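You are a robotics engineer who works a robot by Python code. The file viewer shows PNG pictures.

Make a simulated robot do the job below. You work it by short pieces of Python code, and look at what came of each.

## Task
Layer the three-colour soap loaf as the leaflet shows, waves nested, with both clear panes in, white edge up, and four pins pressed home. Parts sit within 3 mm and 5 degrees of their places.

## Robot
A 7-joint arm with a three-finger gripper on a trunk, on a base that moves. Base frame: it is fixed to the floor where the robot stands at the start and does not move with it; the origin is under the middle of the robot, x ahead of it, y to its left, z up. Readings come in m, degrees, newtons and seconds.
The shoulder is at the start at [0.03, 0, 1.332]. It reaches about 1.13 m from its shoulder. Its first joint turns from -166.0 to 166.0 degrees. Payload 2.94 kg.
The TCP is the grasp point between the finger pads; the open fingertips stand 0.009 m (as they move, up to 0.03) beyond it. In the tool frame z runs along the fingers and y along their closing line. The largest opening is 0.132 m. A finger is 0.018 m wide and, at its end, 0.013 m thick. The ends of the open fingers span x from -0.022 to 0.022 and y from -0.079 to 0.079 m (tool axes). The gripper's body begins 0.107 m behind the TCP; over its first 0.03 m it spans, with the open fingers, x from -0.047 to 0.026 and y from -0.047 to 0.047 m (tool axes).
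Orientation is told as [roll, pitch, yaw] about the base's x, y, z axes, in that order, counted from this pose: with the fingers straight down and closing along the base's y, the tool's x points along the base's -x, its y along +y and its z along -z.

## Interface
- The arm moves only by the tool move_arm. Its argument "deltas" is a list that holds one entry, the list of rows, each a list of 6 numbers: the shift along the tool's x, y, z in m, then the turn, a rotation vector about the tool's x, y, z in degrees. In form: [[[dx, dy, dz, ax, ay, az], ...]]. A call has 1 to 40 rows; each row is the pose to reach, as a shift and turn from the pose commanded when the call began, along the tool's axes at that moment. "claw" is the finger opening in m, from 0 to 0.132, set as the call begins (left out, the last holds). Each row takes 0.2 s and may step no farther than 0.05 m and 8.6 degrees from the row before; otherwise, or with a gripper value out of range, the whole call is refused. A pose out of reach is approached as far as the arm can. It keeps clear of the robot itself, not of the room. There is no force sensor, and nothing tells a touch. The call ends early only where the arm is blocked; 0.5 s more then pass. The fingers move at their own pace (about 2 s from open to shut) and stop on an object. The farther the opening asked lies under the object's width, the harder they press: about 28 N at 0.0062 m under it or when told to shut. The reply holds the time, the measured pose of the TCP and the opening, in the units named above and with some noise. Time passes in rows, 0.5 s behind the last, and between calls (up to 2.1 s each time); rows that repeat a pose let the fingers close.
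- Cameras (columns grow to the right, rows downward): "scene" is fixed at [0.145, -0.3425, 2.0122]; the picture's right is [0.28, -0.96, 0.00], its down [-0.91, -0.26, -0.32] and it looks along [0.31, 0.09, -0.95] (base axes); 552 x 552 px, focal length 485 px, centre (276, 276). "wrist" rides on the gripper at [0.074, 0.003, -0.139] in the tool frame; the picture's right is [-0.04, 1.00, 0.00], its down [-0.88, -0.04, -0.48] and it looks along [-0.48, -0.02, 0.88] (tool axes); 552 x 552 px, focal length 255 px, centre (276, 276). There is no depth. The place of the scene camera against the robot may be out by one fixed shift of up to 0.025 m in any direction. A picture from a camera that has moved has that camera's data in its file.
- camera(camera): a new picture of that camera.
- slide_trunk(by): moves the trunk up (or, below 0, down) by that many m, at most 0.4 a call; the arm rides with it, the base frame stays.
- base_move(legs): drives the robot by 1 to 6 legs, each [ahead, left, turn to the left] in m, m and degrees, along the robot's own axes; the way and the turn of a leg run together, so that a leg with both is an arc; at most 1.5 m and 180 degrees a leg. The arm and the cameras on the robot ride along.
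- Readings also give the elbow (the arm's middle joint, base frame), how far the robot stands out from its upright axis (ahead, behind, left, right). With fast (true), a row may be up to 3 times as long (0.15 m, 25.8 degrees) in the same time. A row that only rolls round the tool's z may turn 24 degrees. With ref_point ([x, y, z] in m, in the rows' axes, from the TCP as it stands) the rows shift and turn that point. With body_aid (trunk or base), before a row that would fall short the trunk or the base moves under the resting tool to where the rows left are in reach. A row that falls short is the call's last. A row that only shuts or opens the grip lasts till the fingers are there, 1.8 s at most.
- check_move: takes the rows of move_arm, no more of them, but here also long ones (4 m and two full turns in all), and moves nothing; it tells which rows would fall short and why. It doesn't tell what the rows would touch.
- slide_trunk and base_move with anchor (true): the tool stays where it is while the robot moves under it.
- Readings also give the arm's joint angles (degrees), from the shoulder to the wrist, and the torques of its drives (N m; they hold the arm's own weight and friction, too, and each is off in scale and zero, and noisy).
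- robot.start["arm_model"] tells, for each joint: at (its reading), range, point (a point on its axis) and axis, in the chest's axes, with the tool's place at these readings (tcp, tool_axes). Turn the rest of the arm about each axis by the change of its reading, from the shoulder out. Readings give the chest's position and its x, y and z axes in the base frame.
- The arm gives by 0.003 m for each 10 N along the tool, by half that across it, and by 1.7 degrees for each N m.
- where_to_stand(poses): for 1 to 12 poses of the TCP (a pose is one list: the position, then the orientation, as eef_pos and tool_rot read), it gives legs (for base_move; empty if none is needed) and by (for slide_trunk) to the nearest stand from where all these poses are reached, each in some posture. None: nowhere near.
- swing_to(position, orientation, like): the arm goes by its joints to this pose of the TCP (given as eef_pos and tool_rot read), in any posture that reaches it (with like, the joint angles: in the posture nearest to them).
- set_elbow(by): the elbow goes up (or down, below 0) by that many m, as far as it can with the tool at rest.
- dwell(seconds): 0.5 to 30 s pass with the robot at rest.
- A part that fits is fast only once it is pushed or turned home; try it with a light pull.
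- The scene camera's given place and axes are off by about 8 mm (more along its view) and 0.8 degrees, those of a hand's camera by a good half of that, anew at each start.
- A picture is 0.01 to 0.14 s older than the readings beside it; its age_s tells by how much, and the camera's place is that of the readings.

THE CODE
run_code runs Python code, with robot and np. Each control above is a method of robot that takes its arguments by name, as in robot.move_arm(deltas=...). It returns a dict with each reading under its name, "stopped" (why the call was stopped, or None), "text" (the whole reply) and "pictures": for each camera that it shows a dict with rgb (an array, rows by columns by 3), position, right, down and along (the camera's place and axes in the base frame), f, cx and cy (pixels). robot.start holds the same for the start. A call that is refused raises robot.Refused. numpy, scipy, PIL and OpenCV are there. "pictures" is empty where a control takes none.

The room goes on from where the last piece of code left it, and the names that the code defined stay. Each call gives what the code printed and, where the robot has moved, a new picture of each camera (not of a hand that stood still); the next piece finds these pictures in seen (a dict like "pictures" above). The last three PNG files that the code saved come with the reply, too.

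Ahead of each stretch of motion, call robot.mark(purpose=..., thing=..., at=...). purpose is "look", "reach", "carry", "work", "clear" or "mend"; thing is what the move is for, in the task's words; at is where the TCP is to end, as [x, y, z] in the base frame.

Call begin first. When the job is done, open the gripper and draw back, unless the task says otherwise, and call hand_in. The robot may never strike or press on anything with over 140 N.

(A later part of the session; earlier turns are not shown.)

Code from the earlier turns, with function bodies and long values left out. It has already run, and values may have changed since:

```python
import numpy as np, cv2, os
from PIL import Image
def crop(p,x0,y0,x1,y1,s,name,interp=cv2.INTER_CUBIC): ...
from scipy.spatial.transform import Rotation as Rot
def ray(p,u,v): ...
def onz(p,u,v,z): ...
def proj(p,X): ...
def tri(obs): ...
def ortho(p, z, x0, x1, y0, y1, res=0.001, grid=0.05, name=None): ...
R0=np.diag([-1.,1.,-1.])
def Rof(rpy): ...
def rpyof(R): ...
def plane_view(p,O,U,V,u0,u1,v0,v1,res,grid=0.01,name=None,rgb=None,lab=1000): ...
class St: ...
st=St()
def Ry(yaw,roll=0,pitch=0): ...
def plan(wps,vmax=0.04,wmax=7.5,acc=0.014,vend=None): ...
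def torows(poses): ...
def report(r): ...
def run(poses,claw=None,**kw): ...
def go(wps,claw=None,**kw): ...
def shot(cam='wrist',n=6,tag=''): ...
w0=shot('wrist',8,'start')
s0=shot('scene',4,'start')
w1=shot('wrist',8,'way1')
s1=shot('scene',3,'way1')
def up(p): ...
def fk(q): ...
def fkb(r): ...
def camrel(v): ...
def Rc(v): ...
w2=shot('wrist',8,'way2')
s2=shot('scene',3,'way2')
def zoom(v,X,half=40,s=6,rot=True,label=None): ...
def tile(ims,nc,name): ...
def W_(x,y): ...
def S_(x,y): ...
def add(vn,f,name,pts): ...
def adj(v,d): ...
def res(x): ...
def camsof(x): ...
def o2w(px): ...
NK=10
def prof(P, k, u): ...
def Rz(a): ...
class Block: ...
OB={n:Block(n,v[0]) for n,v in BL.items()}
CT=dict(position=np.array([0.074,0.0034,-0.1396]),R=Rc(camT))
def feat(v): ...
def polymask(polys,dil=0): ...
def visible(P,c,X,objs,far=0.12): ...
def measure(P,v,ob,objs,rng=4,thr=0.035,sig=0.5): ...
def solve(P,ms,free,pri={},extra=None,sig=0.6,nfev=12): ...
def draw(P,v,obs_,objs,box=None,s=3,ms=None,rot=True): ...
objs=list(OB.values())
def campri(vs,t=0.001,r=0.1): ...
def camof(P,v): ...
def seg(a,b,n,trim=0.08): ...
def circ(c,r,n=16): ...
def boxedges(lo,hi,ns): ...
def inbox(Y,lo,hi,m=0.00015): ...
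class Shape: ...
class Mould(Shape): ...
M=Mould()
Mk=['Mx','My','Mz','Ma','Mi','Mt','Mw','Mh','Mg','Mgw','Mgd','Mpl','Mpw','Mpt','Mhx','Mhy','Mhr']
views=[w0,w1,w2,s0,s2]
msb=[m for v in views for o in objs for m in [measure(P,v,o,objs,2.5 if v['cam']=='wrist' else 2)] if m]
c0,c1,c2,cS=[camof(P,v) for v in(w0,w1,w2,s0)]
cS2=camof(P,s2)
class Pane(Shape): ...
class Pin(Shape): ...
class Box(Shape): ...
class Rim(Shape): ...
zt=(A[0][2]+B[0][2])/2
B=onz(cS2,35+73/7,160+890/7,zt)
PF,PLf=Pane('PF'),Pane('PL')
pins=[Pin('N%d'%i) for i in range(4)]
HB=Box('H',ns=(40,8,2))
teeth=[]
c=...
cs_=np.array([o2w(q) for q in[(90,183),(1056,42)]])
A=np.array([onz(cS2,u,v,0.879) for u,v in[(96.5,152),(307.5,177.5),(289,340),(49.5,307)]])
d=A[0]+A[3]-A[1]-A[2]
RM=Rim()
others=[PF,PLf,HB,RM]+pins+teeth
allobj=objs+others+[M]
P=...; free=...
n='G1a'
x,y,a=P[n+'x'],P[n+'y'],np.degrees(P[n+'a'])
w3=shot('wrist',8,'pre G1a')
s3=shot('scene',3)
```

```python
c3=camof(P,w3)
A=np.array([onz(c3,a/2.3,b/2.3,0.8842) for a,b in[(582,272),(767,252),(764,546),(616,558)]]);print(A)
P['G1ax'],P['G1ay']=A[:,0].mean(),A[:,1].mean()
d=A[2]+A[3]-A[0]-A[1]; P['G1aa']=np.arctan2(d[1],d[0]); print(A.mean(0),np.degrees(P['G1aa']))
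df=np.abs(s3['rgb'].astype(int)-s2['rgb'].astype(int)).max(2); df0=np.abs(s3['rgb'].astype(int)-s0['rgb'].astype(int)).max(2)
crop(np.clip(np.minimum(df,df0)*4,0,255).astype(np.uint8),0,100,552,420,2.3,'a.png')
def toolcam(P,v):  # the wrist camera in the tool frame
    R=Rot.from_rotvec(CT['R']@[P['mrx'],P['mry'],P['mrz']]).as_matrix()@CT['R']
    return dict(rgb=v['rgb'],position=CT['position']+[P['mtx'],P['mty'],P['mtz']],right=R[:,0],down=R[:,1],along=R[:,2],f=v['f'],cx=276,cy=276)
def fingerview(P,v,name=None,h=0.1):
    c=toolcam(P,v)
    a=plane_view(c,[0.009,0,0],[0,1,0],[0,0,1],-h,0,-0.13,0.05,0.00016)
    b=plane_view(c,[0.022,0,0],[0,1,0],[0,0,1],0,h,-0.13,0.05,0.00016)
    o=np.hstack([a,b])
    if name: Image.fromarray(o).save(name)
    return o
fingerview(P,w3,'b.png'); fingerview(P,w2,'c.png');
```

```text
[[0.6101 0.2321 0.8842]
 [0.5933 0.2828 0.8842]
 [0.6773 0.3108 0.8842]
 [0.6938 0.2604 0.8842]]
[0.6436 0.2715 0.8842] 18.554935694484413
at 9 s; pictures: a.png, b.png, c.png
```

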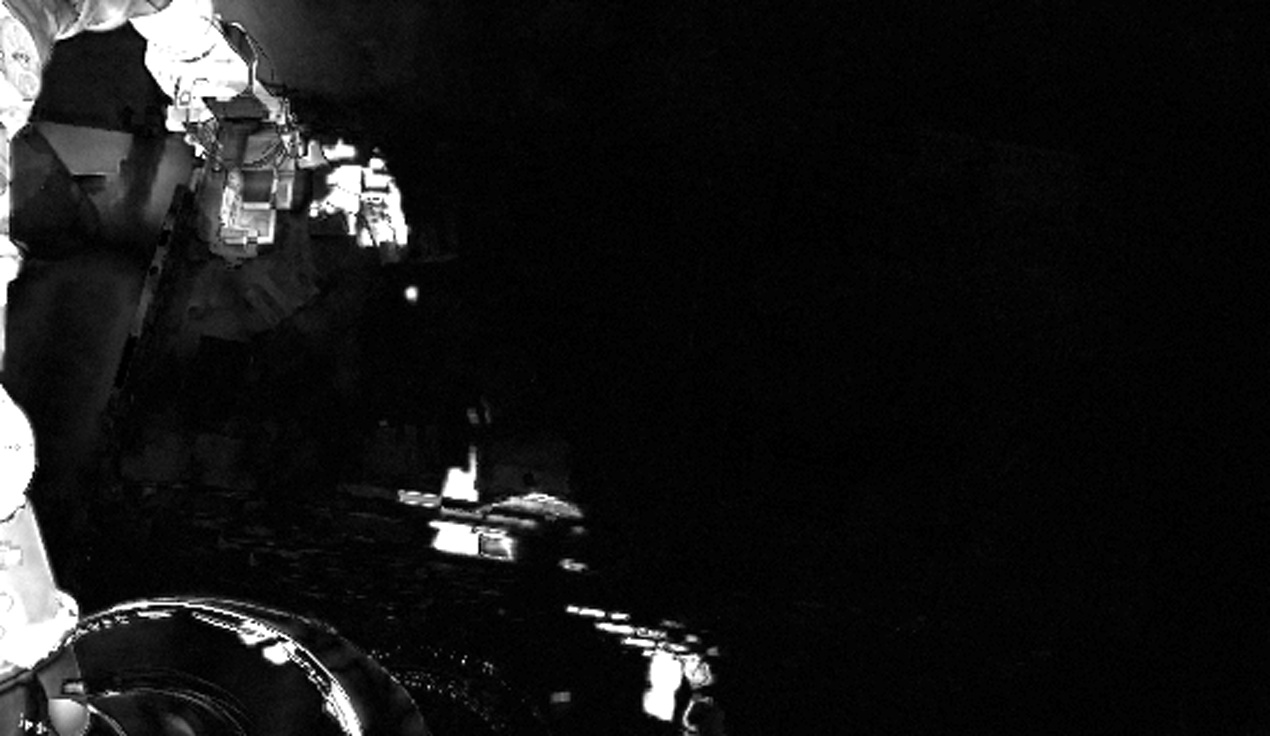

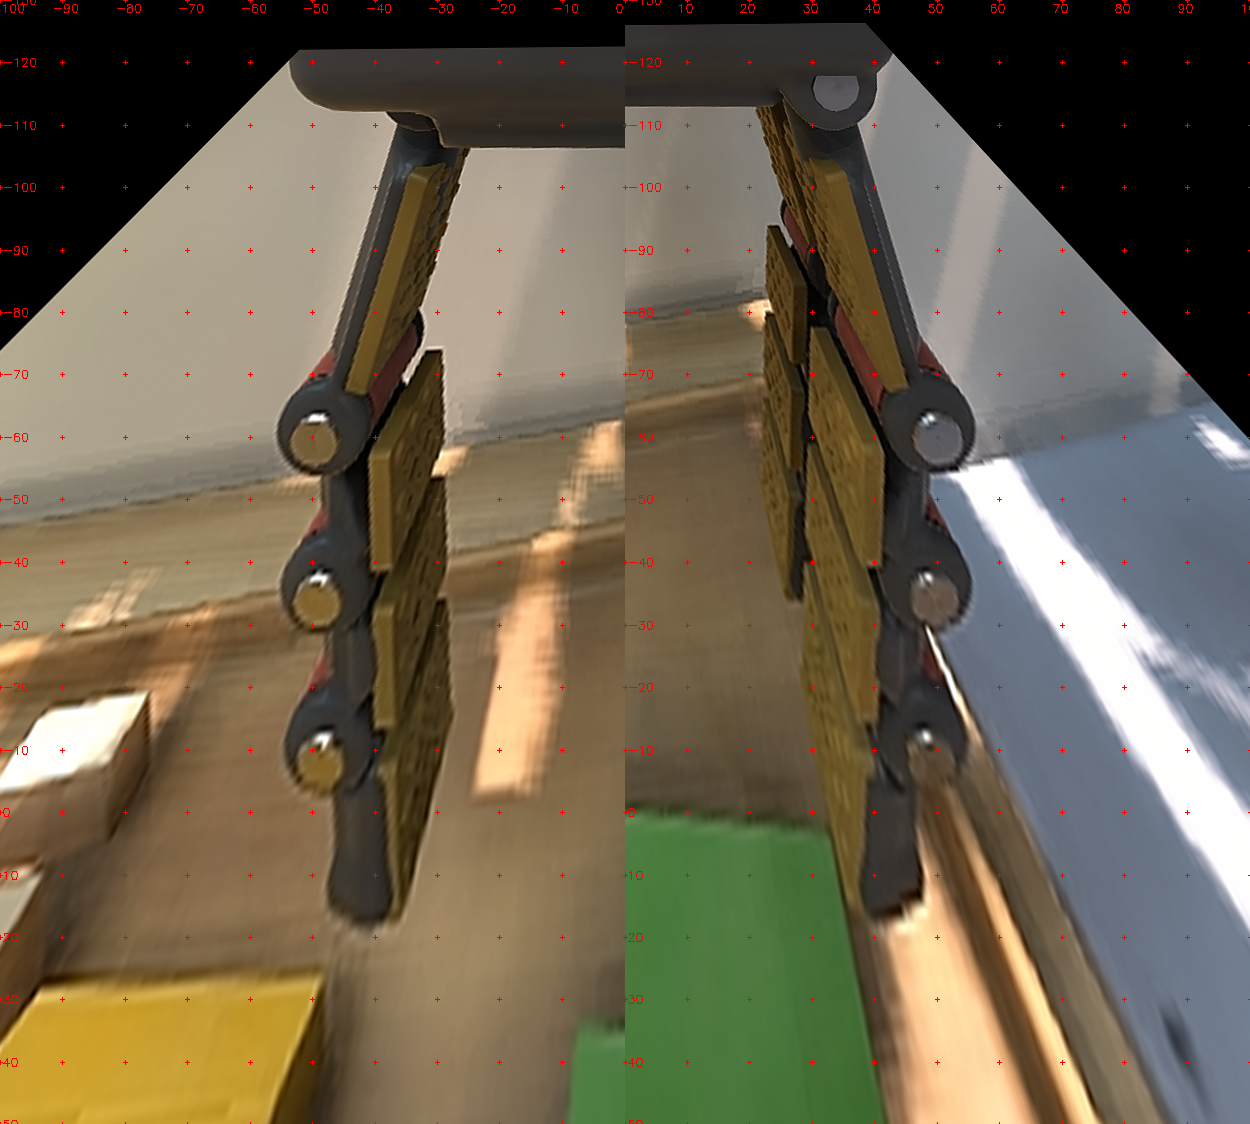

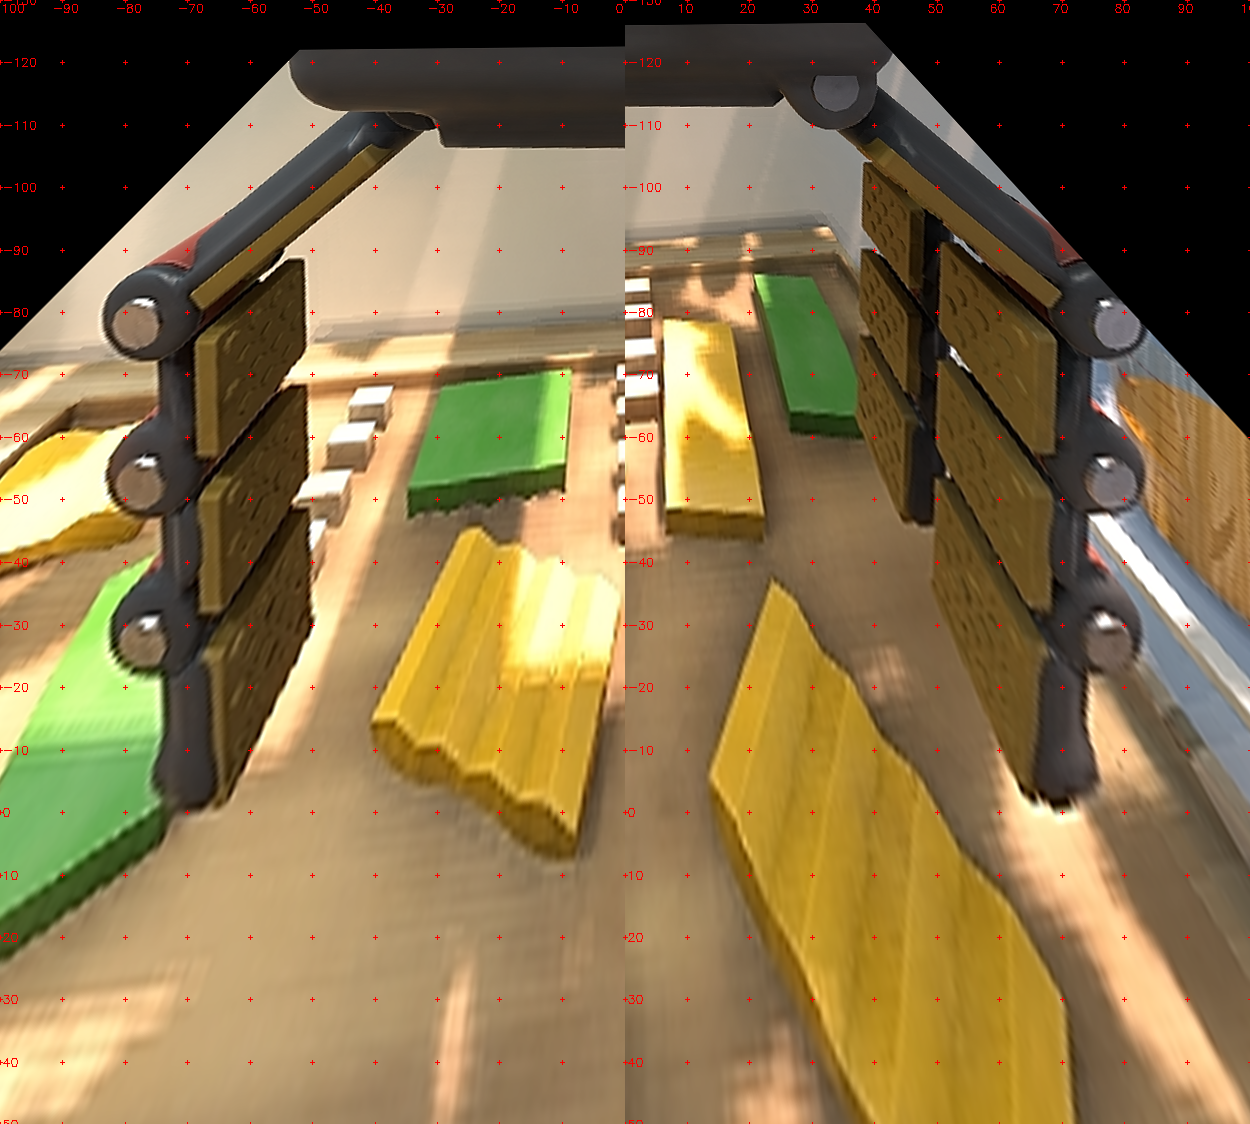

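```python
def fingerz(h): return -0.112+np.sqrt(0.0603**2-(h-0.0195)**2)
def tipz(gap): return fingerz(gap/2)+0.0818
def fingerparts(gap):
    h=gap/2; zk=fingerz(h); tp=tipz(gap); parts=[]
    for x0,sg in((0,-1),(0.013,1),(-0.013,1)):
        def bx(xh,y0,y1,z0,z1): return np.array([[x0+a*xh,sg*y,z] for a in(-1,1) for y in(y0,y1) for z in(z0,z1)])
        parts.append(bx(0.009,h,h+0.013,zk,tp))
        for dz in(0,0.0255,0.051): parts.append(bx(0.0105,h+0.004,h+0.0197,zk+dz-0.0075,zk+dz+0.0075))
        parts.append(np.array([[x0+a*0.01,sg*(y+b*0.009),z] for a in(-1,1) for b in(-1,1) for y,z in((0.033,-0.112),(h+0.0125,zk))]))
    return parts
def fingerpts(gap,n=5):
    out=[]
    for c in fingerparts(gap):
        g=np.array(np.meshgrid(np.linspace(0,1,n),np.linspace(0,1,3),np.linspace(0,1,2*n+3 if np.ptp(c[:,2])>0.03 else 3),indexing='ij')).reshape(3,-1).T
        C=c.reshape(2,2,2,3); w=[np.c_[1-g[:,i],g[:,i]] for i in range(3)]
        out.append(np.einsum('ni,nj,nk,ijkl->nl',*w,C))
    return np.vstack(out)
def gripmask(P,v,gap=None,dil=3):
    gap=v['r']['finger_gap'] if gap is None else gap
    c=toolcam(P,v); polys=[cv2.convexHull(proj(c,q).astype(np.float32))[:,0] for q in fingerparts(gap)]
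    polys.append([(0,515),(40,492),(75,484),(135,478),(155,455),(415,448),(430,428),(470,428),(552,510),(552,552),(0,552)])
    return polymask([np.round(p) for p in polys],dil)
def sdbox(X,o,R,lo,hi):
    Y=(X-o)@R; c=(np.array(lo)+hi)/2; q=np.abs(Y-c)-(np.array(hi)-c)
    return np.linalg.norm(np.maximum(q,0),axis=1)+np.minimum(q.max(1),0)
def sd(P,ob,X):
    o,R=ob.frame(P)
    if isinstance(ob,Block): return sdbox(X,o,R,(-P['L']/2,-P['W']/2,-0.006),(P['L']/2,P['W']/2,P['T%d'%ob.k]+prof(P,ob.k,np.linspace(0,1,41)).max()))
    if isinstance(ob,Pane): return sdbox(X,o,R,(-P['PL']/2,-P['PT']/2,-P['PH']),(P['PL']/2,P['PT']/2,0))
    if isinstance(ob,Pin): return sdbox(X,o,R,(-P['Nr'],-P['Nr'],0),(P['Nr'],P['Nr'],P['NH']))
    if isinstance(ob,Box): return sdbox(X,o,R,*ob.ext(P))
    if isinstance(ob,Rim):
        a,b,h,t=P['Rl'],P['Rw'],P['Rh'],P['Rt']
        return np.min([sdbox(X,o,R,lo,hi) for lo,hi in[((a,-b,0),(a+t,b,h)),((-a-t,-b,0),(-a,b,h)),((-a,b,0),(a,b+t,h)),((-a,-b-t,0),(a,-b,h))]],0)
    if isinstance(ob,Mould):
        i,t,w,h=[P[k] for k in('Mi','Mt','Mw','Mh')]
        return np.minimum(sdbox(X,o,R,(i,-w,0),(i+t,w,h)),sdbox(X,o,R,(-i-t,-w,0),(-i,w,h)))
def clearance(P,p,R,gap,obs_):
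    X=fingerpts(gap)@R.T+p
    d=sorted([(round(float(sd(P,o,X).min())*1000,1),o.name) for o in obs_])
    return d[:3]
# mount shift from the finger geometry, and a refit with the close view
oldG1a=Block('G1o',1); P.update(G1ox=0.6912,G1oy=0.2668,G1oa=np.radians(16.2))
dm=np.array([0.002,0,0.004]); P['mtx'],P['mty'],P['mtz']=dm
for k in list(P):
    if k in('zf','Mz','PFz','PLz','sctz') or (k[0]=='N' and k[-1]=='z'): P[k]-=0.004
    if k[-1]=='x' and (k[:3] in OB or k in('G1ox','Mx','PFx','PLx','Hx','Rx','sctx') or k[0] in 'NK'): P[k]-=0.002
w3['mask']=gripmask(P,w3)
m=w3['rgb'].copy(); m[w3['mask']]=m[w3['mask']]//2+np.array([100,0,0],np.uint8); 
oldobjs=[oldG1a]+objs[1:]
views=[w0,w1,w2,s0,s2]
for it,rng in enumerate((4,2.5)):
    MS0=[m_ for v in views for o in oldobjs+[M] for m_ in [measure(P,v,o,oldobjs+others+[M],2.5 if v['cam']=='wrist' else 2)] if m_ and not(o is M and v in(s0,w2))] if False else [m_ for v in views for o in oldobjs+[M] if not(o is M and (v is s0 or v is w2)) for m_ in [measure(P,v,o,oldobjs+others+[M],2.5 if v['cam']=='wrist' else 2)] if m_]
    MS3=[m_ for o in objs for m_ in [measure(P,w3,o,allobj,rng)] if m_]
    pri=campri(views+[w3],0.0006,0.07); free=list(pri)
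    free+=[n+k for n in list(OB)+['G1o'] for k in 'xya']+['L','W','zf','T1','T2','T3','T4','T5','a4','mrx','mry','mrz','Mx','My','Mz','Ma']+['sc'+k for k in('tx','ty','tz','rx','ry','rz')]
    for k in (1,2,3):
        for j in range(NK): free.append('f%d_%d'%(k,j)); pri[free[-1]]=(P[free[-1]],0.001)
    P=solve(P,MS0+MS3,free,pri,nfev=5)
print({k:round(float(P[k])*1000,1) for k in free if k[:3] not in OB})
print(P['G1ax'],P['G1ay'],np.degrees(P['G1aa']))
tile([m,draw(P,w3,allobj,allobj,(0,0,552,552),1,rot=False)],2,'a.png')
```

```text
{'v0tx': 0.2, 'v0rx': 1.2, 'v0ty': 0.4, 'v0ry': -0.9, 'v0tz': 0.4, 'v0rz': 1.0, 'v2tx': 0.1, 'v2rx': 0.4, 'v2ty': -0.3, 'v2ry': -0.1, 'v2tz': 0.4, 'v2rz': 0.2, 'v4tx': -0.3, 'v4rx': -0.9, 'v4ty': 0.5, 'v4ry': 0.8, 'v4tz': -0.2, 'v4rz': -0.2, 'v6tx': 0.0, 'v6rx': -0.8, 'v6ty': -0.5, 'v6ry': -0.1, 'v6tz': -0.5, 'v6rz': -0.9, 'G1ox': 690.1, 'G1oy': 266.7, 'G1oa': 282.4, 'L': 88.7, 'W': 53.7, 'zf': 865.8, 'T1': 14.7, 'T2': 15.1, 'T3': 20.4, 'T4': 8.6, 'T5': 17.6, 'a4': 4.9, 'mrx': 5.1, 'mry': -7.9, 'mrz': 11.3, 'Mx': 506.1, 'My': -498.8, 'Mz': 876.8, 'Ma': 1710.6, 'sctx': 7.5, 'scty': 8.8, 'sctz': 19.6, 'scrx': -3.6, 'scry': -1.4, 'scrz': 1.4, 'f1_0': 6.1, 'f1_1': 6.0, 'f1_2': 5.8, 'f1_3': 5.1, 'f1_4': 3.9, 'f1_5': 2.9, 'f1_6': 1.6, 'f1_7': 0.3, 'f1_8': 0.1, 'f1_9': 0.0, 'f2_0': 0.1, 'f2_1': -0.1, 'f2_2': -0.1, 'f2_3': 1.0, 'f2_4': 3.4, 'f2_5': 5.5, 'f2_6': 5.6, 'f2_7': 6.0, 'f2_8': 4.8, 'f2_9': 2.3, 'f3_0': 0.8, 'f3_1': 0.1, 'f3_2': -0.2, 'f3_3': -1.5, 'f3_4': -3.6, 'f3_5': -5.3, 'f3_6': -5.4, 'f3_7': -6.5, 'f3_8': -4.3, 'f3_9': -1.8}
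0.6420403785181268 0.26952940255488017 18.34877517877356
at 9 s; pictures: a.png
```

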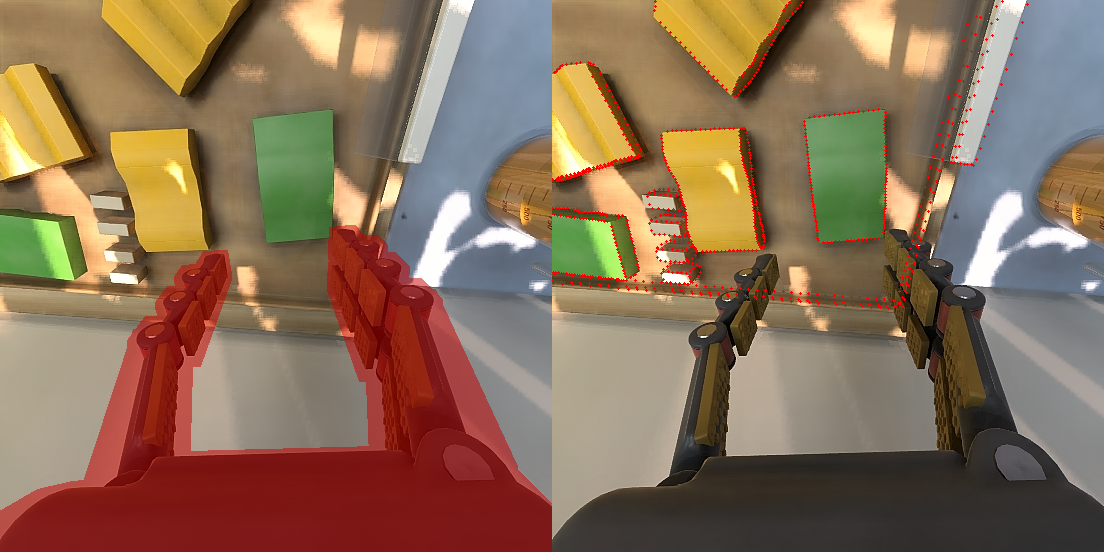

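```python
P['Nc']=0.002
for rng in(3,2):
    ms=[m for v in (w0,w1,w2,w3,s0,s2) for o in others for m in [measure(P,v,o,allobj,rng if v['cam']=='wrist' else 2,thr=0.03)] if m]
    free=[a+b for a in('PF','PL') for b in'xyza']+['PL','PT','PS','NH','Nr','NR','Hx','Hy','Ha','Hl','Hw','Hh','Kl','Kw','Kh','Rx','Ry','Ra','Rl','Rw','Rh','Rt']+['N%d%s'%(i,k) for i in range(4) for k in 'xyz']+['K%d%s'%(i,k) for i in range(8) for k in 'xy']
    P=solve(P,ms,free,{k:(P[k],0.004 if k[-1]!='a' else 0.03) for k in free},nfev=6)
print({k:round(float(P[k])*1000,1) for k in free})
TIPH={1:0.003,2:0.0055,3:0.005,4:0.0005,5:0.0045}   # tip above the bottom of the block's ends
def grasp_pose(P,n,yaw,s=0,t=0,dz=0):
    o,R=OB[n].frame(P); Rg=Ry(yaw)
    return o+Rg@[s,t,0]+[0,0,TIPH[OB[n].k]+tipz(0.054)+dz],Rg
def wrap(a): return (a+180)%360-180
gone=set()
for n in OB:
    a=np.degrees(P[n+'a'])
    ob=[o for o in allobj if o.name!=n and not(isinstance(o,Block) and o.k<OB[n].k)]
    for yaw in(wrap(a),wrap(a-180)):
        print(n,round(yaw),'|'.join('s%d %s'%(s*1000,clearance(P,*grasp_pose(P,n,yaw,s),0.066,ob)[:2]) for s in(0,-0.012,0.012)))
for s in(-0.012,-0.016,-0.02):
    for g in(0.062,0.066): print(s,g,clearance(P,*grasp_pose(P,'G1a',18.3,s),g,allobj[1:]))
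```

```text
{'PFx': 359.4, 'PFy': -115.6, 'PFz': 950.6, 'PFa': 1709.3, 'PLx': 470.6, 'PLy': 293.4, 'PLz': 949.8, 'PLa': 133.2, 'PL': 286.2, 'PT': 9.7, 'PS': 3.9, 'NH': 18.2, 'Nr': 6.4, 'NR': 10.7, 'Hx': 416.9, 'Hy': -169.1, 'Ha': 1711.4, 'Hl': 162.6, 'Hw': 28.1, 'Hh': 13.1, 'Kl': 23.6, 'Kw': 10.3, 'Kh': 18.7, 'Rx': 559.7, 'Ry': 24.1, 'Ra': 1711.6, 'Rl': 294.7, 'Rw': 224.7, 'Rh': 11.3, 'Rt': 2.7, 'N0x': 407.8, 'N0y': -101.9, 'N0z': 880.3, 'N1x': 413.8, 'N1y': -146.9, 'N1z': 879.6, 'N2x': 420.2, 'N2y': -191.5, 'N2z': 879.6, 'N3x': 425.2, 'N3y': -235.0, 'N3z': 885.2, 'K0x': 751.9, 'K0y': 142.9, 'K1x': 731.2, 'K1y': 139.9, 'K2x': 707.6, 'K2y': 136.7, 'K3x': 686.0, 'K3y': 137.5, 'K4x': 776.9, 'K4y': -35.3, 'K5x': 755.9, 'K5y': -38.4, 'K6x': 732.3, 'K6y': -41.6, 'K7x': 711.5, 'K7y': -44.6}
G1a 18 s0 [(-3.9, 'PL'), (14.0, 'rim')]|s-12 [(2.6, 'PL'), (11.9, 'rim')]|s12 [(-4.6, 'PL'), (16.2, 'rim')]
G1a -162 s0 [(3.6, 'PL'), (16.4, 'rim')]|s-12 [(-3.7, 'PL'), (18.5, 'rim')]|s12 [(14.2, 'rim'), (15.4, 'PL')]
G1b -16 s0 [(-4.6, 'K7'), (11.3, 'K6')]|s-12 [(-4.1, 'K7'), (2.1, 'K6')]|s12 [(1.4, 'K7'), (20.2, 'K6')]
G1b 164 s0 [(2.3, 'K7'), (21.0, 'K6')]|s-12 [(12.6, 'K7'), (31.3, 'K6')]|s12 [(-4.6, 'K7'), (11.9, 'K6')]
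G1c 64 s0 [(29.1, 'Y4c'), (38.8, 'G5c')]|s-12 [(27.0, 'G5c'), (29.0, 'Y4c')]|s12 [(29.0, 'Y4c'), (41.8, 'H')]
G1c -116 s0 [(29.0, 'Y4c'), (51.7, 'G5c')]|s-12 [(29.0, 'Y4c'), (41.7, 'D3c')]|s12 [(29.0, 'Y4c'), (39.8, 'G5c')]
Y2a 15 s0 [(-3.7, 'K3'), (8.7, 'K2')]|s-12 [(-5.1, 'K3'), (-3.2, 'K2')]|s12 [(-0.7, 'K3'), (10.4, 'Y4b')]
Y2a -165 s0 [(-4.2, 'K2'), (-4.2, 'K3')]|s-12 [(-4.7, 'K3'), (4.7, 'Y4b')]|s12 [(-4.7, 'K3'), (-3.9, 'K2')]
Y2b 87 s0 [(-0.5, 'rim'), (4.2, 'G5b')]|s-12 [(-1.1, 'rim'), (4.7, 'G5b')]|s12 [(1.9, 'rim'), (3.7, 'G5b')]
Y2b -93 s0 [(-1.3, 'rim'), (4.7, 'G5b')]|s-12 [(-0.7, 'rim'), (4.2, 'G5b')]|s12 [(-0.8, 'rim'), (5.2, 'G5b')]
Y2c 97 s0 [(-1.3, 'rim'), (13.5, 'D3a')]|s-12 [(-1.3, 'rim'), (1.6, 'D3a')]|s12 [(-1.3, 'rim'), (25.1, 'D3a')]
Y2c -83 s0 [(-1.3, 'rim'), (0.6, 'D3a')]|s-12 [(-1.3, 'rim'), (12.5, 'D3a')]|s12 [(-1.0, 'rim'), (0.2, 'D3a')]
D3a 4 s0 [(3.9, 'PL'), (9.0, 'D3b')]|s-12 [(4.6, 'PL'), (8.6, 'D3b')]|s12 [(3.1, 'PL'), (15.3, 'D3b')]
D3a -176 s0 [(4.7, 'PL'), (8.4, 'D3b')]|s-12 [(3.9, 'PL'), (8.7, 'D3b')]|s12 [(5.5, 'PL'), (8.3, 'D3b')]
D3b 53 s0 [(25.3, 'G5c'), (27.4, 'D3a')]|s-12 [(19.0, 'D3a'), (24.3, 'G5c')]|s12 [(31.0, 'G5c'), (36.1, 'D3a')]
D3b -127 s0 [(24.3, 'G5c'), (36.9, 'D3a')]|s-12 [(25.1, 'G5c'), (36.9, 'Y4c')]|s12 [(24.3, 'G5c'), (28.1, 'D3a')]
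D3c -29 s0 [(44.9, 'H'), (49.7, 'N3')]|s-12 [(47.9, 'rim'), (53.9, 'H')]|s12 [(36.2, 'H'), (41.2, 'N3')]
D3c 151 s0 [(35.5, 'H'), (40.5, 'N3')]|s-12 [(27.3, 'H'), (33.6, 'N2')]|s12 [(40.7, 'rim'), (44.2, 'H')]
Y4a -31 s0 [(42.9, 'G5c'), (59.1, 'PL')]|s-12 [(36.1, 'G5c'), (66.7, 'PL')]|s12 [(49.9, 'G5c'), (51.6, 'PL')]
Y4a 149 s0 [(35.5, 'G5c'), (67.3, 'PL')]|s-12 [(42.4, 'G5c'), (59.8, 'PL')]|s12 [(28.9, 'G5c'), (59.1, 'Y4b')]
Y4b 117 s0 [(14.3, 'G5a'), (29.5, 'K2')]|s-12 [(18.1, 'G5a'), (19.8, 'K3')]|s12 [(10.0, 'G5a'), (33.8, 'G5c')]
Y4b -63 s0 [(9.6, 'G5a'), (18.8, 'K3')]|s-12 [(5.3, 'G5a'), (28.8, 'K2')]|s12 [(8.6, 'K3'), (13.9, 'G5a')]
Y4c 110 s0 [(1.8, 'PF'), (20.5, 'rim')]|s-12 [(-0.7, 'PF'), (18.0, 'rim')]|s12 [(4.3, 'PF'), (22.9, 'rim')]
Y4c -70 s0 [(4.5, 'PF'), (23.1, 'rim')]|s-12 [(7.0, 'PF'), (25.6, 'rim')]|s12 [(2.0, 'PF'), (20.7, 'rim')]
G5a 96 s0 [(-0.1, 'rim'), (53.2, 'K2')]|s-12 [(-0.6, 'rim'), (41.5, 'K2')]|s12 [(0.5, 'rim'), (47.0, 'K7')]
G5a -84 s0 [(-0.6, 'rim'), (56.3, 'K4')]|s-12 [(-0.1, 'rim'), (44.6, 'K4')]|s12 [(-1.1, 'rim'), (44.6, 'K0')]
G5b -1 s0 [(5.3, 'rim'), (96.5, 'K7')]|s-12 [(3.4, 'rim'), (96.2, 'K7')]|s12 [(7.2, 'rim'), (98.3, 'K7')]
G5b 179 s0 [(3.2, 'rim'), (98.5, 'K7')]|s-12 [(5.1, 'rim'), (101.8, 'K7')]|s12 [(1.4, 'rim'), (96.6, 'K7')]
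G5c 96 s0 [(107.4, 'K3'), (119.3, 'G5a')]|s-12 [(102.2, 'K3'), (119.4, 'G5a')]|s12 [(113.6, 'K3'), (119.1, 'G5a')]
G5c -84 s0 [(101.8, 'K3'), (119.1, 'G5a')]|s-12 [(106.9, 'K3'), (117.6, 'K7')]|s12 [(97.9, 'K3'), (118.0, 'K2')]
-0.012 0.062 [(3.0, 'PL'), (13.9, 'rim'), (23.1, 'Y2a')]
-0.012 0.066 [(2.6, 'PL'), (11.9, 'rim'), (21.3, 'Y2a')]
-0.016 0.062 [(6.9, 'PL'), (13.2, 'rim'), (23.4, 'Y2a')]
-0.016 0.066 [(6.5, 'PL'), (11.2, 'rim'), (21.5, 'Y2a')]
-0.02 0.062 [(10.8, 'PL'), (12.5, 'rim'), (23.6, 'Y2a')]
-0.02 0.066 [(10.5, 'PL'), (10.5, 'rim'), (21.7, 'Y2a')]
at 9 s; pictures: none, as the robot has not moved
```

```python
print(seen['wrist']['position']-w3['position'],seen['wrist']['along']-w3['along'])
def toolpose(P,v,ref=True):
    """tool pose of a wrist view in the fitted world"""
    Q=P if ref else {k:x for k,x in P.items() if not k.startswith('v%d'%v['idx'])}
    c=camof(Q,v); t=toolcam(P,v); R=Rc(c)@Rc(t).T
    return c['position']-R@t['position'],R
def cmderr(P,v,ref=True):
    p,R=toolpose(P,v,ref); return p-v['cp'],Rot.from_matrix(R@v['cR'].T).as_rotvec()
for v in(w0,w1,w2,w3):
    e,r=cmderr(P,v); print(e*1000,np.degrees(r),(np.array(v['r']['eef_pos'])-toolpose(P,v)[0])*1000)
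e,r=cmderr(P,w3)
def corr(p,R,e,r): return p-e,Rot.from_rotvec(-r).as_matrix()@R
p,R=corr(*grasp_pose(P,'G1a',np.degrees(P['G1aa']),-0.018,dz=0.002),e,r); print(p)
robot.mark(purpose='reach',thing='green bottom-layer soap block',at=[float(x) for x in p])
go([(p+[0.002,0,0.025],R,0.015),(p,R,0,0.015)],claw=0.066)
w4=shot('wrist',6,'down G1a'); w4['mask']=gripmask(P,w4)
print(cmderr(P,w4))
Image.fromarray(draw(P,w4,allobj,allobj,(100,0,500,400),3,rot=False)).save('a.png')
```

```text
[0. 0. 0.] [0. 0. 0.]
[-0.4582  0.618   0.4317] [ 0.066  -0.0542  0.0561] [ 0.4582 -0.618  -0.4317]
[-4.2183  2.4763  1.6977] [0.1397 0.0597 0.0009] [-0.1817 -1.9763 -1.4977]
[-0.6701  0.7572  0.367 ] [-0.1796  0.1304 -0.0872] [-2.2299 -1.7572  1.133 ]
[-0.2456  1.1255 -1.2724] [-0.3118 -0.0431  0.0591] [-0.4906 -0.9725  1.6724]
[0.6594 0.2741 0.9018]
t 10.7 pos [0.6577, 0.2744, 0.9005] rot [-0.1, -0.1, 18.5] gap 0.0661 err mm [-1.7  0.3 -1.3] deg [-0.38 -0.17  0.21] stopped None
(array([-0.0017,  0.0008, -0.0008]), array([-0.0016, -0.0022,  0.0017]))
at 11 s; pictures: scene, wrist, a.png
```

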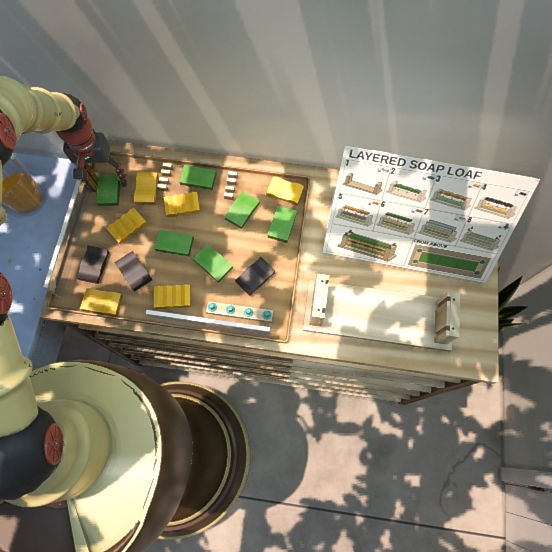

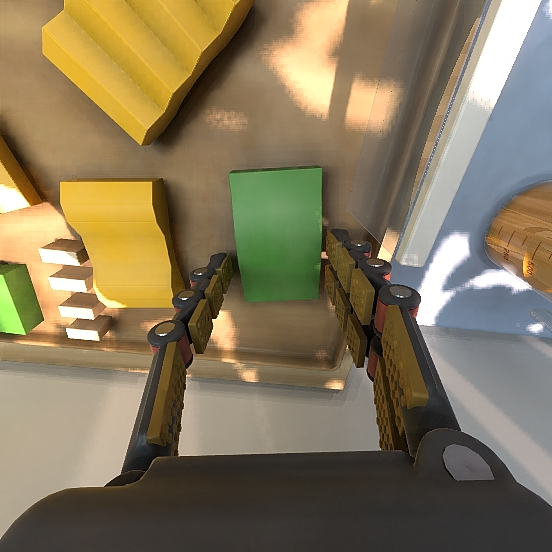

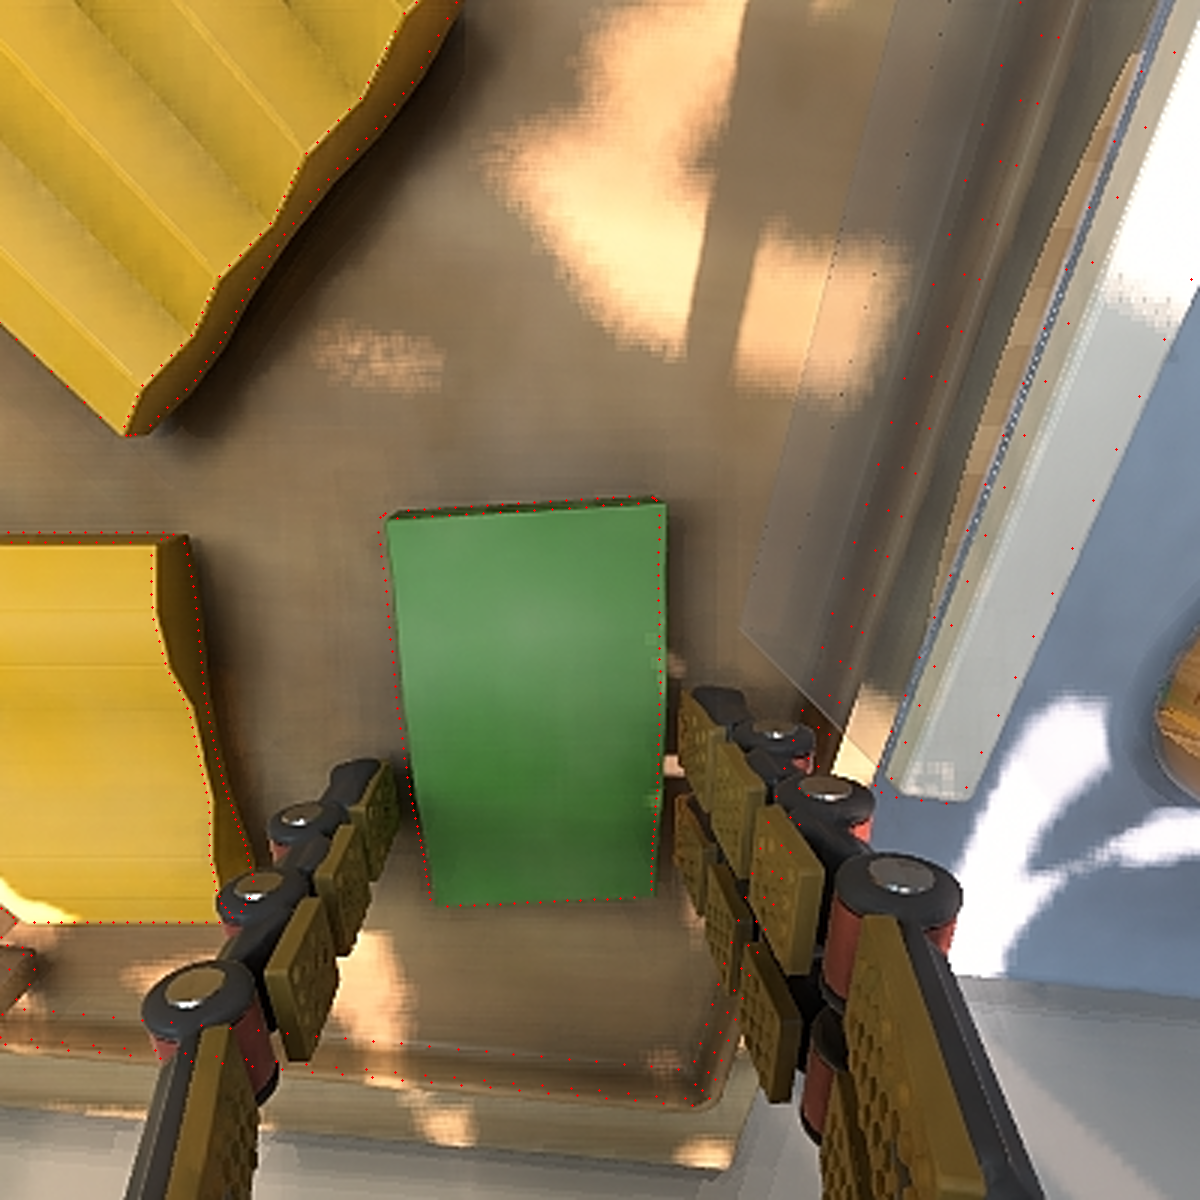

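```python
def grip(claw): return run([(st.p,st.R)],claw)
grip(0.049)
w5=shot('wrist',8,'held G1a'); w5['mask']=gripmask(P,w5,0.053,2)
print(cmderr(P,w5))
class Held(Block):
    """a block in the tool frame, for a view turned into the tool frame"""
    pass
def toolview(P,v):
    t=toolcam(P,v); t.update(cam='tool',idx=1000+v['idx'],mask=v['mask']); return t
_camof=camof
def camof(P,v): return v if v['cam']=='tool' else _camof(P,v)
def free_block(P,name,k,o,R):
    b=Block(name,k); b.mode='free'
    a=np.arctan2(R[1,0],R[0,0]); rv=Rot.from_matrix(Rz(a).T@R).as_rotvec()
    P.update({name+'x':o[0],name+'y':o[1],name+'z':o[2],name+'a':a,name+'r':rv[0],name+'p':rv[1]}); return b
def fit_obj(P,vs,ob,keys,sig,occl,rngs=(4,2.5,2),thr=0.035):
    pri={ob.name+k:(P.get(ob.name+k,0),s) for k,s in zip(keys,sig)}
    for rng in rngs:
        ms=[m for v in vs for m in [measure(P,v,ob,occl,rng,thr)] if m]
        P=solve(P,ms,list(pri),pri)
    n=sum(len(m['ii']) for m in ms); fit_obj.q=(n,round(float(np.sqrt(2*solve.last.cost/n)),2))
    return P
o,R=OB['G1a'].frame(P); hb=free_block(P,'h',1,o,R)
P=fit_obj(P,[w5],hb,'xyzarp',[.005,.005,.002,.05,.01,.01],[hb]); print(fit_obj.q)
o2,R2=hb.frame(P); tp,tR=toolpose(P,w5)
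print('world',o2-o,np.degrees(Rot.from_matrix(R2@R.T).as_rotvec()),'in tool',tR.T@(o2-tp),np.degrees(Rot.from_matrix(R0.T@tR.T@R2).as_rotvec()))
Image.fromarray(draw(P,w5,[hb],[hb],(180,140,400,360),5,rot=False)).save('a.png')
c=toolcam(P,w5)
a=plane_view(c,[0,-0.0268,0],[1,0,0],[0,0,1],-0.04,0.05,-0.06,0.05,0.00015)
b=plane_view(c,[0,0.0268,0],[1,0,0],[0,0,1],-0.04,0.05,-0.06,0.05,0.00015)
Image.fromarray(np.hstack([a,b])).save('b.png')
```

```text
t 12.0 pos [0.6562, 0.2739, 0.9011] rot [-0.1, -0.1, 18.5] gap 0.054 err mm [-3.2 -0.2 -0.7] deg [-0.38 -0.17  0.21] stopped None
(array([-0.0018,  0.0002, -0.0007]), array([-0.0031, -0.0014,  0.0021]))
(82, 0.22)
world [-0.0003 -0.0005  0.0002] [-0.025   0.2532 -0.0492] in tool [ 0.0167 -0.0001  0.035 ] [-0.061   0.3247 -0.1121]
at 12 s; pictures: scene, wrist, a.png, b.png
```

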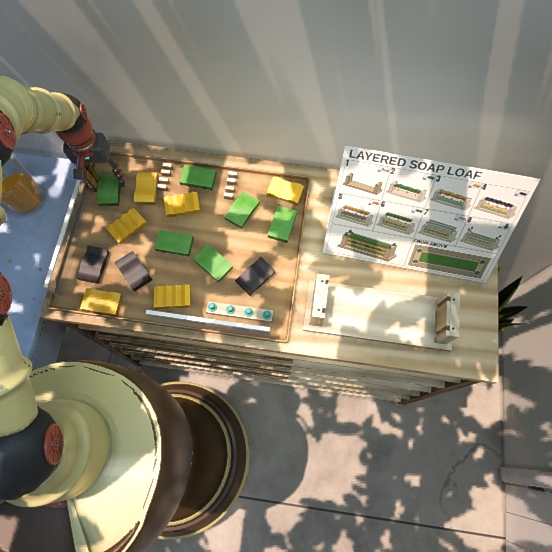

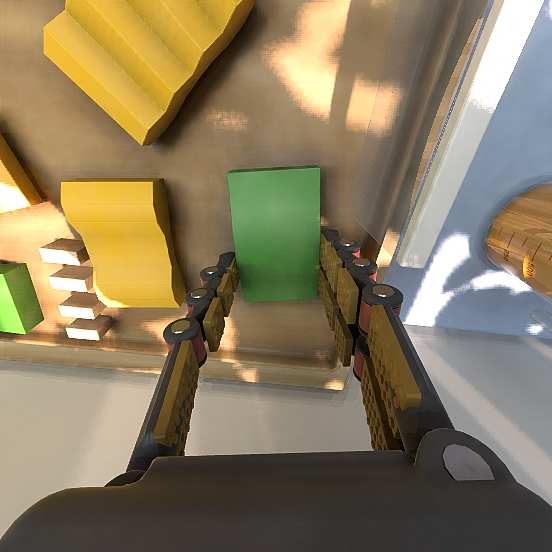

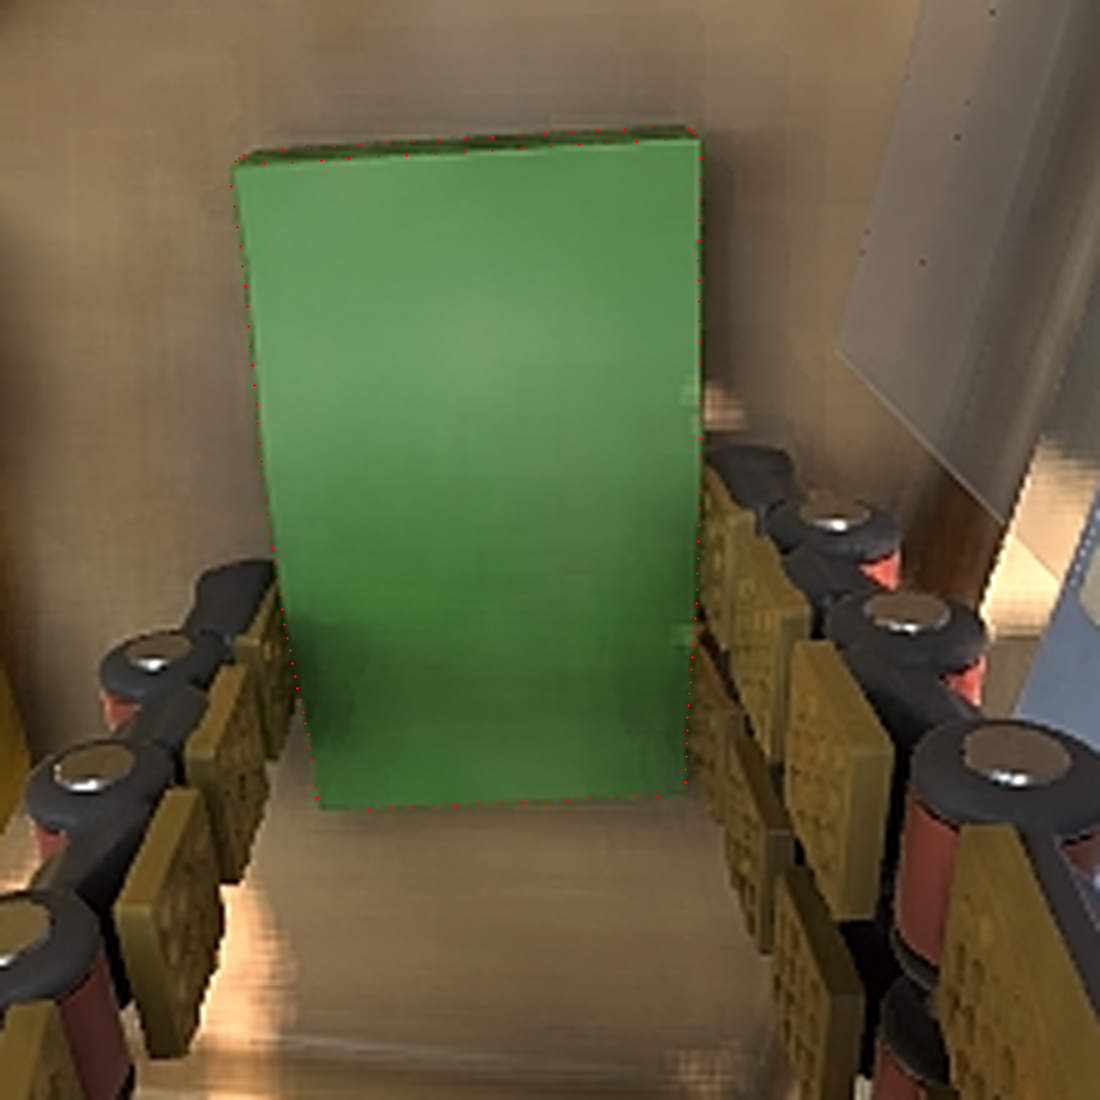

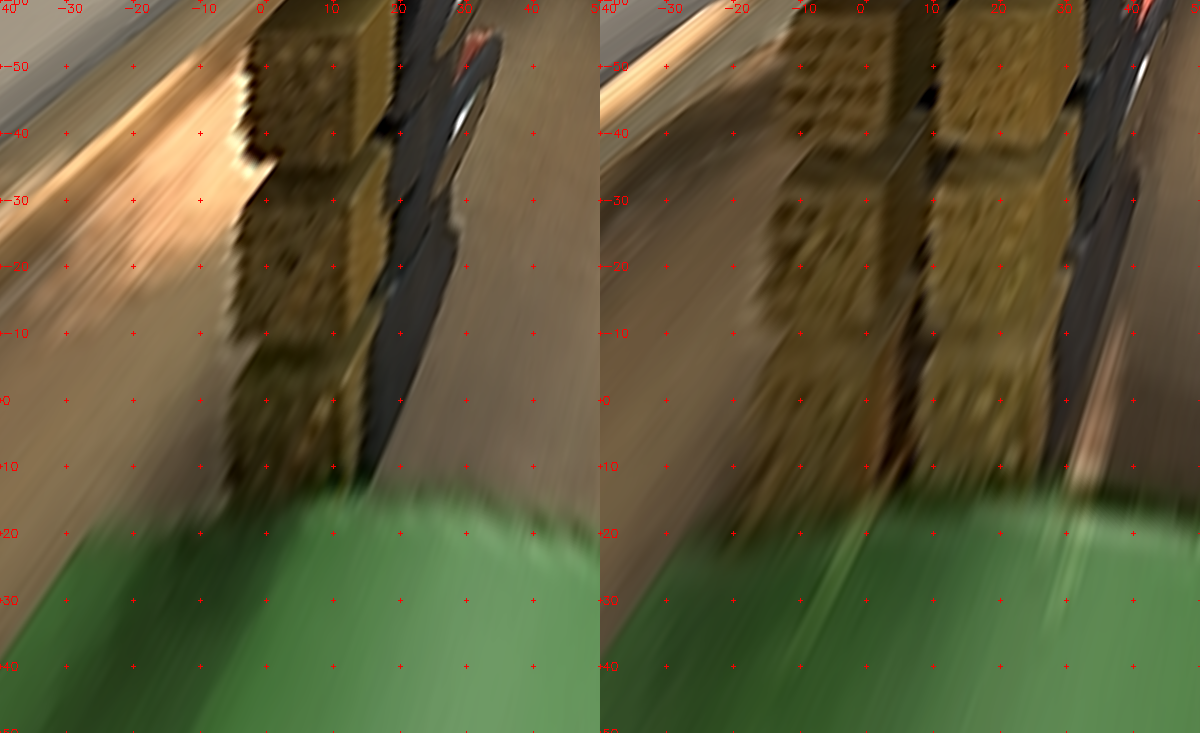

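```python
def held_in_tool(P,v,ob):
    tp,tR=toolpose(P,v); o,R=ob.frame(P); return tR.T@(o-tp),tR.T@R
def blockpts(P,k):
    b=Block('x',k); return b.local(P)[0][::2]
def pathcheck(poses,gap,obs_,held=None,sub=3):
    pts=fingerpts(gap,3)
    if held is not None: pts=np.vstack([pts,held])
    pr=(st.p,st.R); worst={}
    for i,(p,R) in enumerate(poses):
        rv=Rot.from_matrix(R@pr[1].T).as_rotvec()
        for t in np.arange(1,sub+1)/sub:
            X=pts@(Rot.from_rotvec(rv*t).as_matrix()@pr[1]).T+pr[0]+(p-pr[0])*t
            for o in obs_:
                d=sd(P,o,X).min()
                if d<worst.get(o.name,(9,))[0]: worst[o.name]=(d,i)
        pr=(p,R)
    return sorted([(round(float(d*1000),1),n,i) for n,(d,i) in worst.items()])[:4]
PITCH=0.0904
def slot(P,k,j):
    """frame of block k (1..5) at place j (+1 left, 0, -1 right)"""
    o,R=M.frame(P); return o+R@[j*PITCH,0,sum(P['T%d'%i] for i in range(1,k))],R
def tool_for(ho,hR,o,R):
    """tool pose that puts the held frame (ho,hR) on (o,R); the hand stays upright, the block may lie either way round"""
    if (st_place@hR)[:,0]@R[:,0]<0: R=R@Rz(np.pi)
    Rt=R@hR.T; Rt=Ry(rpyof(Rt)[2])
    return o-Rt@ho,Rt
st_place=Ry(-82)
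ho,hR=held_in_tool(P,w5,hb)
o,R=slot(P,1,1); Rm=M.frame(P)[1]
p,Rt=tool_for(ho,hR,o+Rm@[-0.012,0,0.014],R); print(p,rpyof(Rt))
zt=1.035
pl=plan([(np.r_[st.p[:2]+[0.004,-0.004],0.95],st.R,0.03),(np.r_[st.p[:2]+[-0.01,-0.06],zt],Ry(10),0.08),(np.r_[p[:2],zt],Rt,0.06),(p,Rt,0,0.03)],vmax=0.046,wmax=8)
hp=blockpts(P,1)@hR.T+ho
print(len(pl),pathcheck(pl,0.054,allobj[1:],hp))
print(robot.check_move(deltas=[torows(pl)])['text'])
robot.mark(purpose='carry',thing='green bottom-layer soap block',at=[float(x) for x in tool_for(ho,hR,o,R)[0]])
run(pl)
w6=shot('wrist',8,'hover G1a'); w6['mask']=gripmask(P,w6,0.053,2); s6=shot('scene',3)
print(cmderr(P,w6))
tp,tR=toolpose(P,w6); hb=free_block(P,'h',1,tp+tR@ho,tR@hR)
Image.fromarray(draw(P,w6,[M,hb],[M,hb],(0,0,552,470),2.3,rot=False)).save('a.png')
```

```text
[ 0.4977 -0.4377  0.9258] [  0.       0.     -81.8795]
24 [(9.9, 'PL', 0), (10.1, 'mould', 20), (18.0, 'rim', 0), (27.6, 'Y2a', 0)]
every row is in reach
t 18.0 pos [0.4965, -0.4375, 0.9286] rot [-0.2, -0.1, -82.0] gap 0.054 err mm [-1.2  0.2  2.8] deg [-0.13  0.18 -0.12] stopped None
(array([-0.0014,  0.0004,  0.003 ]), array([-0.0017, -0.0001,  0.0008]))
at 18 s; pictures: scene, wrist, a.png
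```

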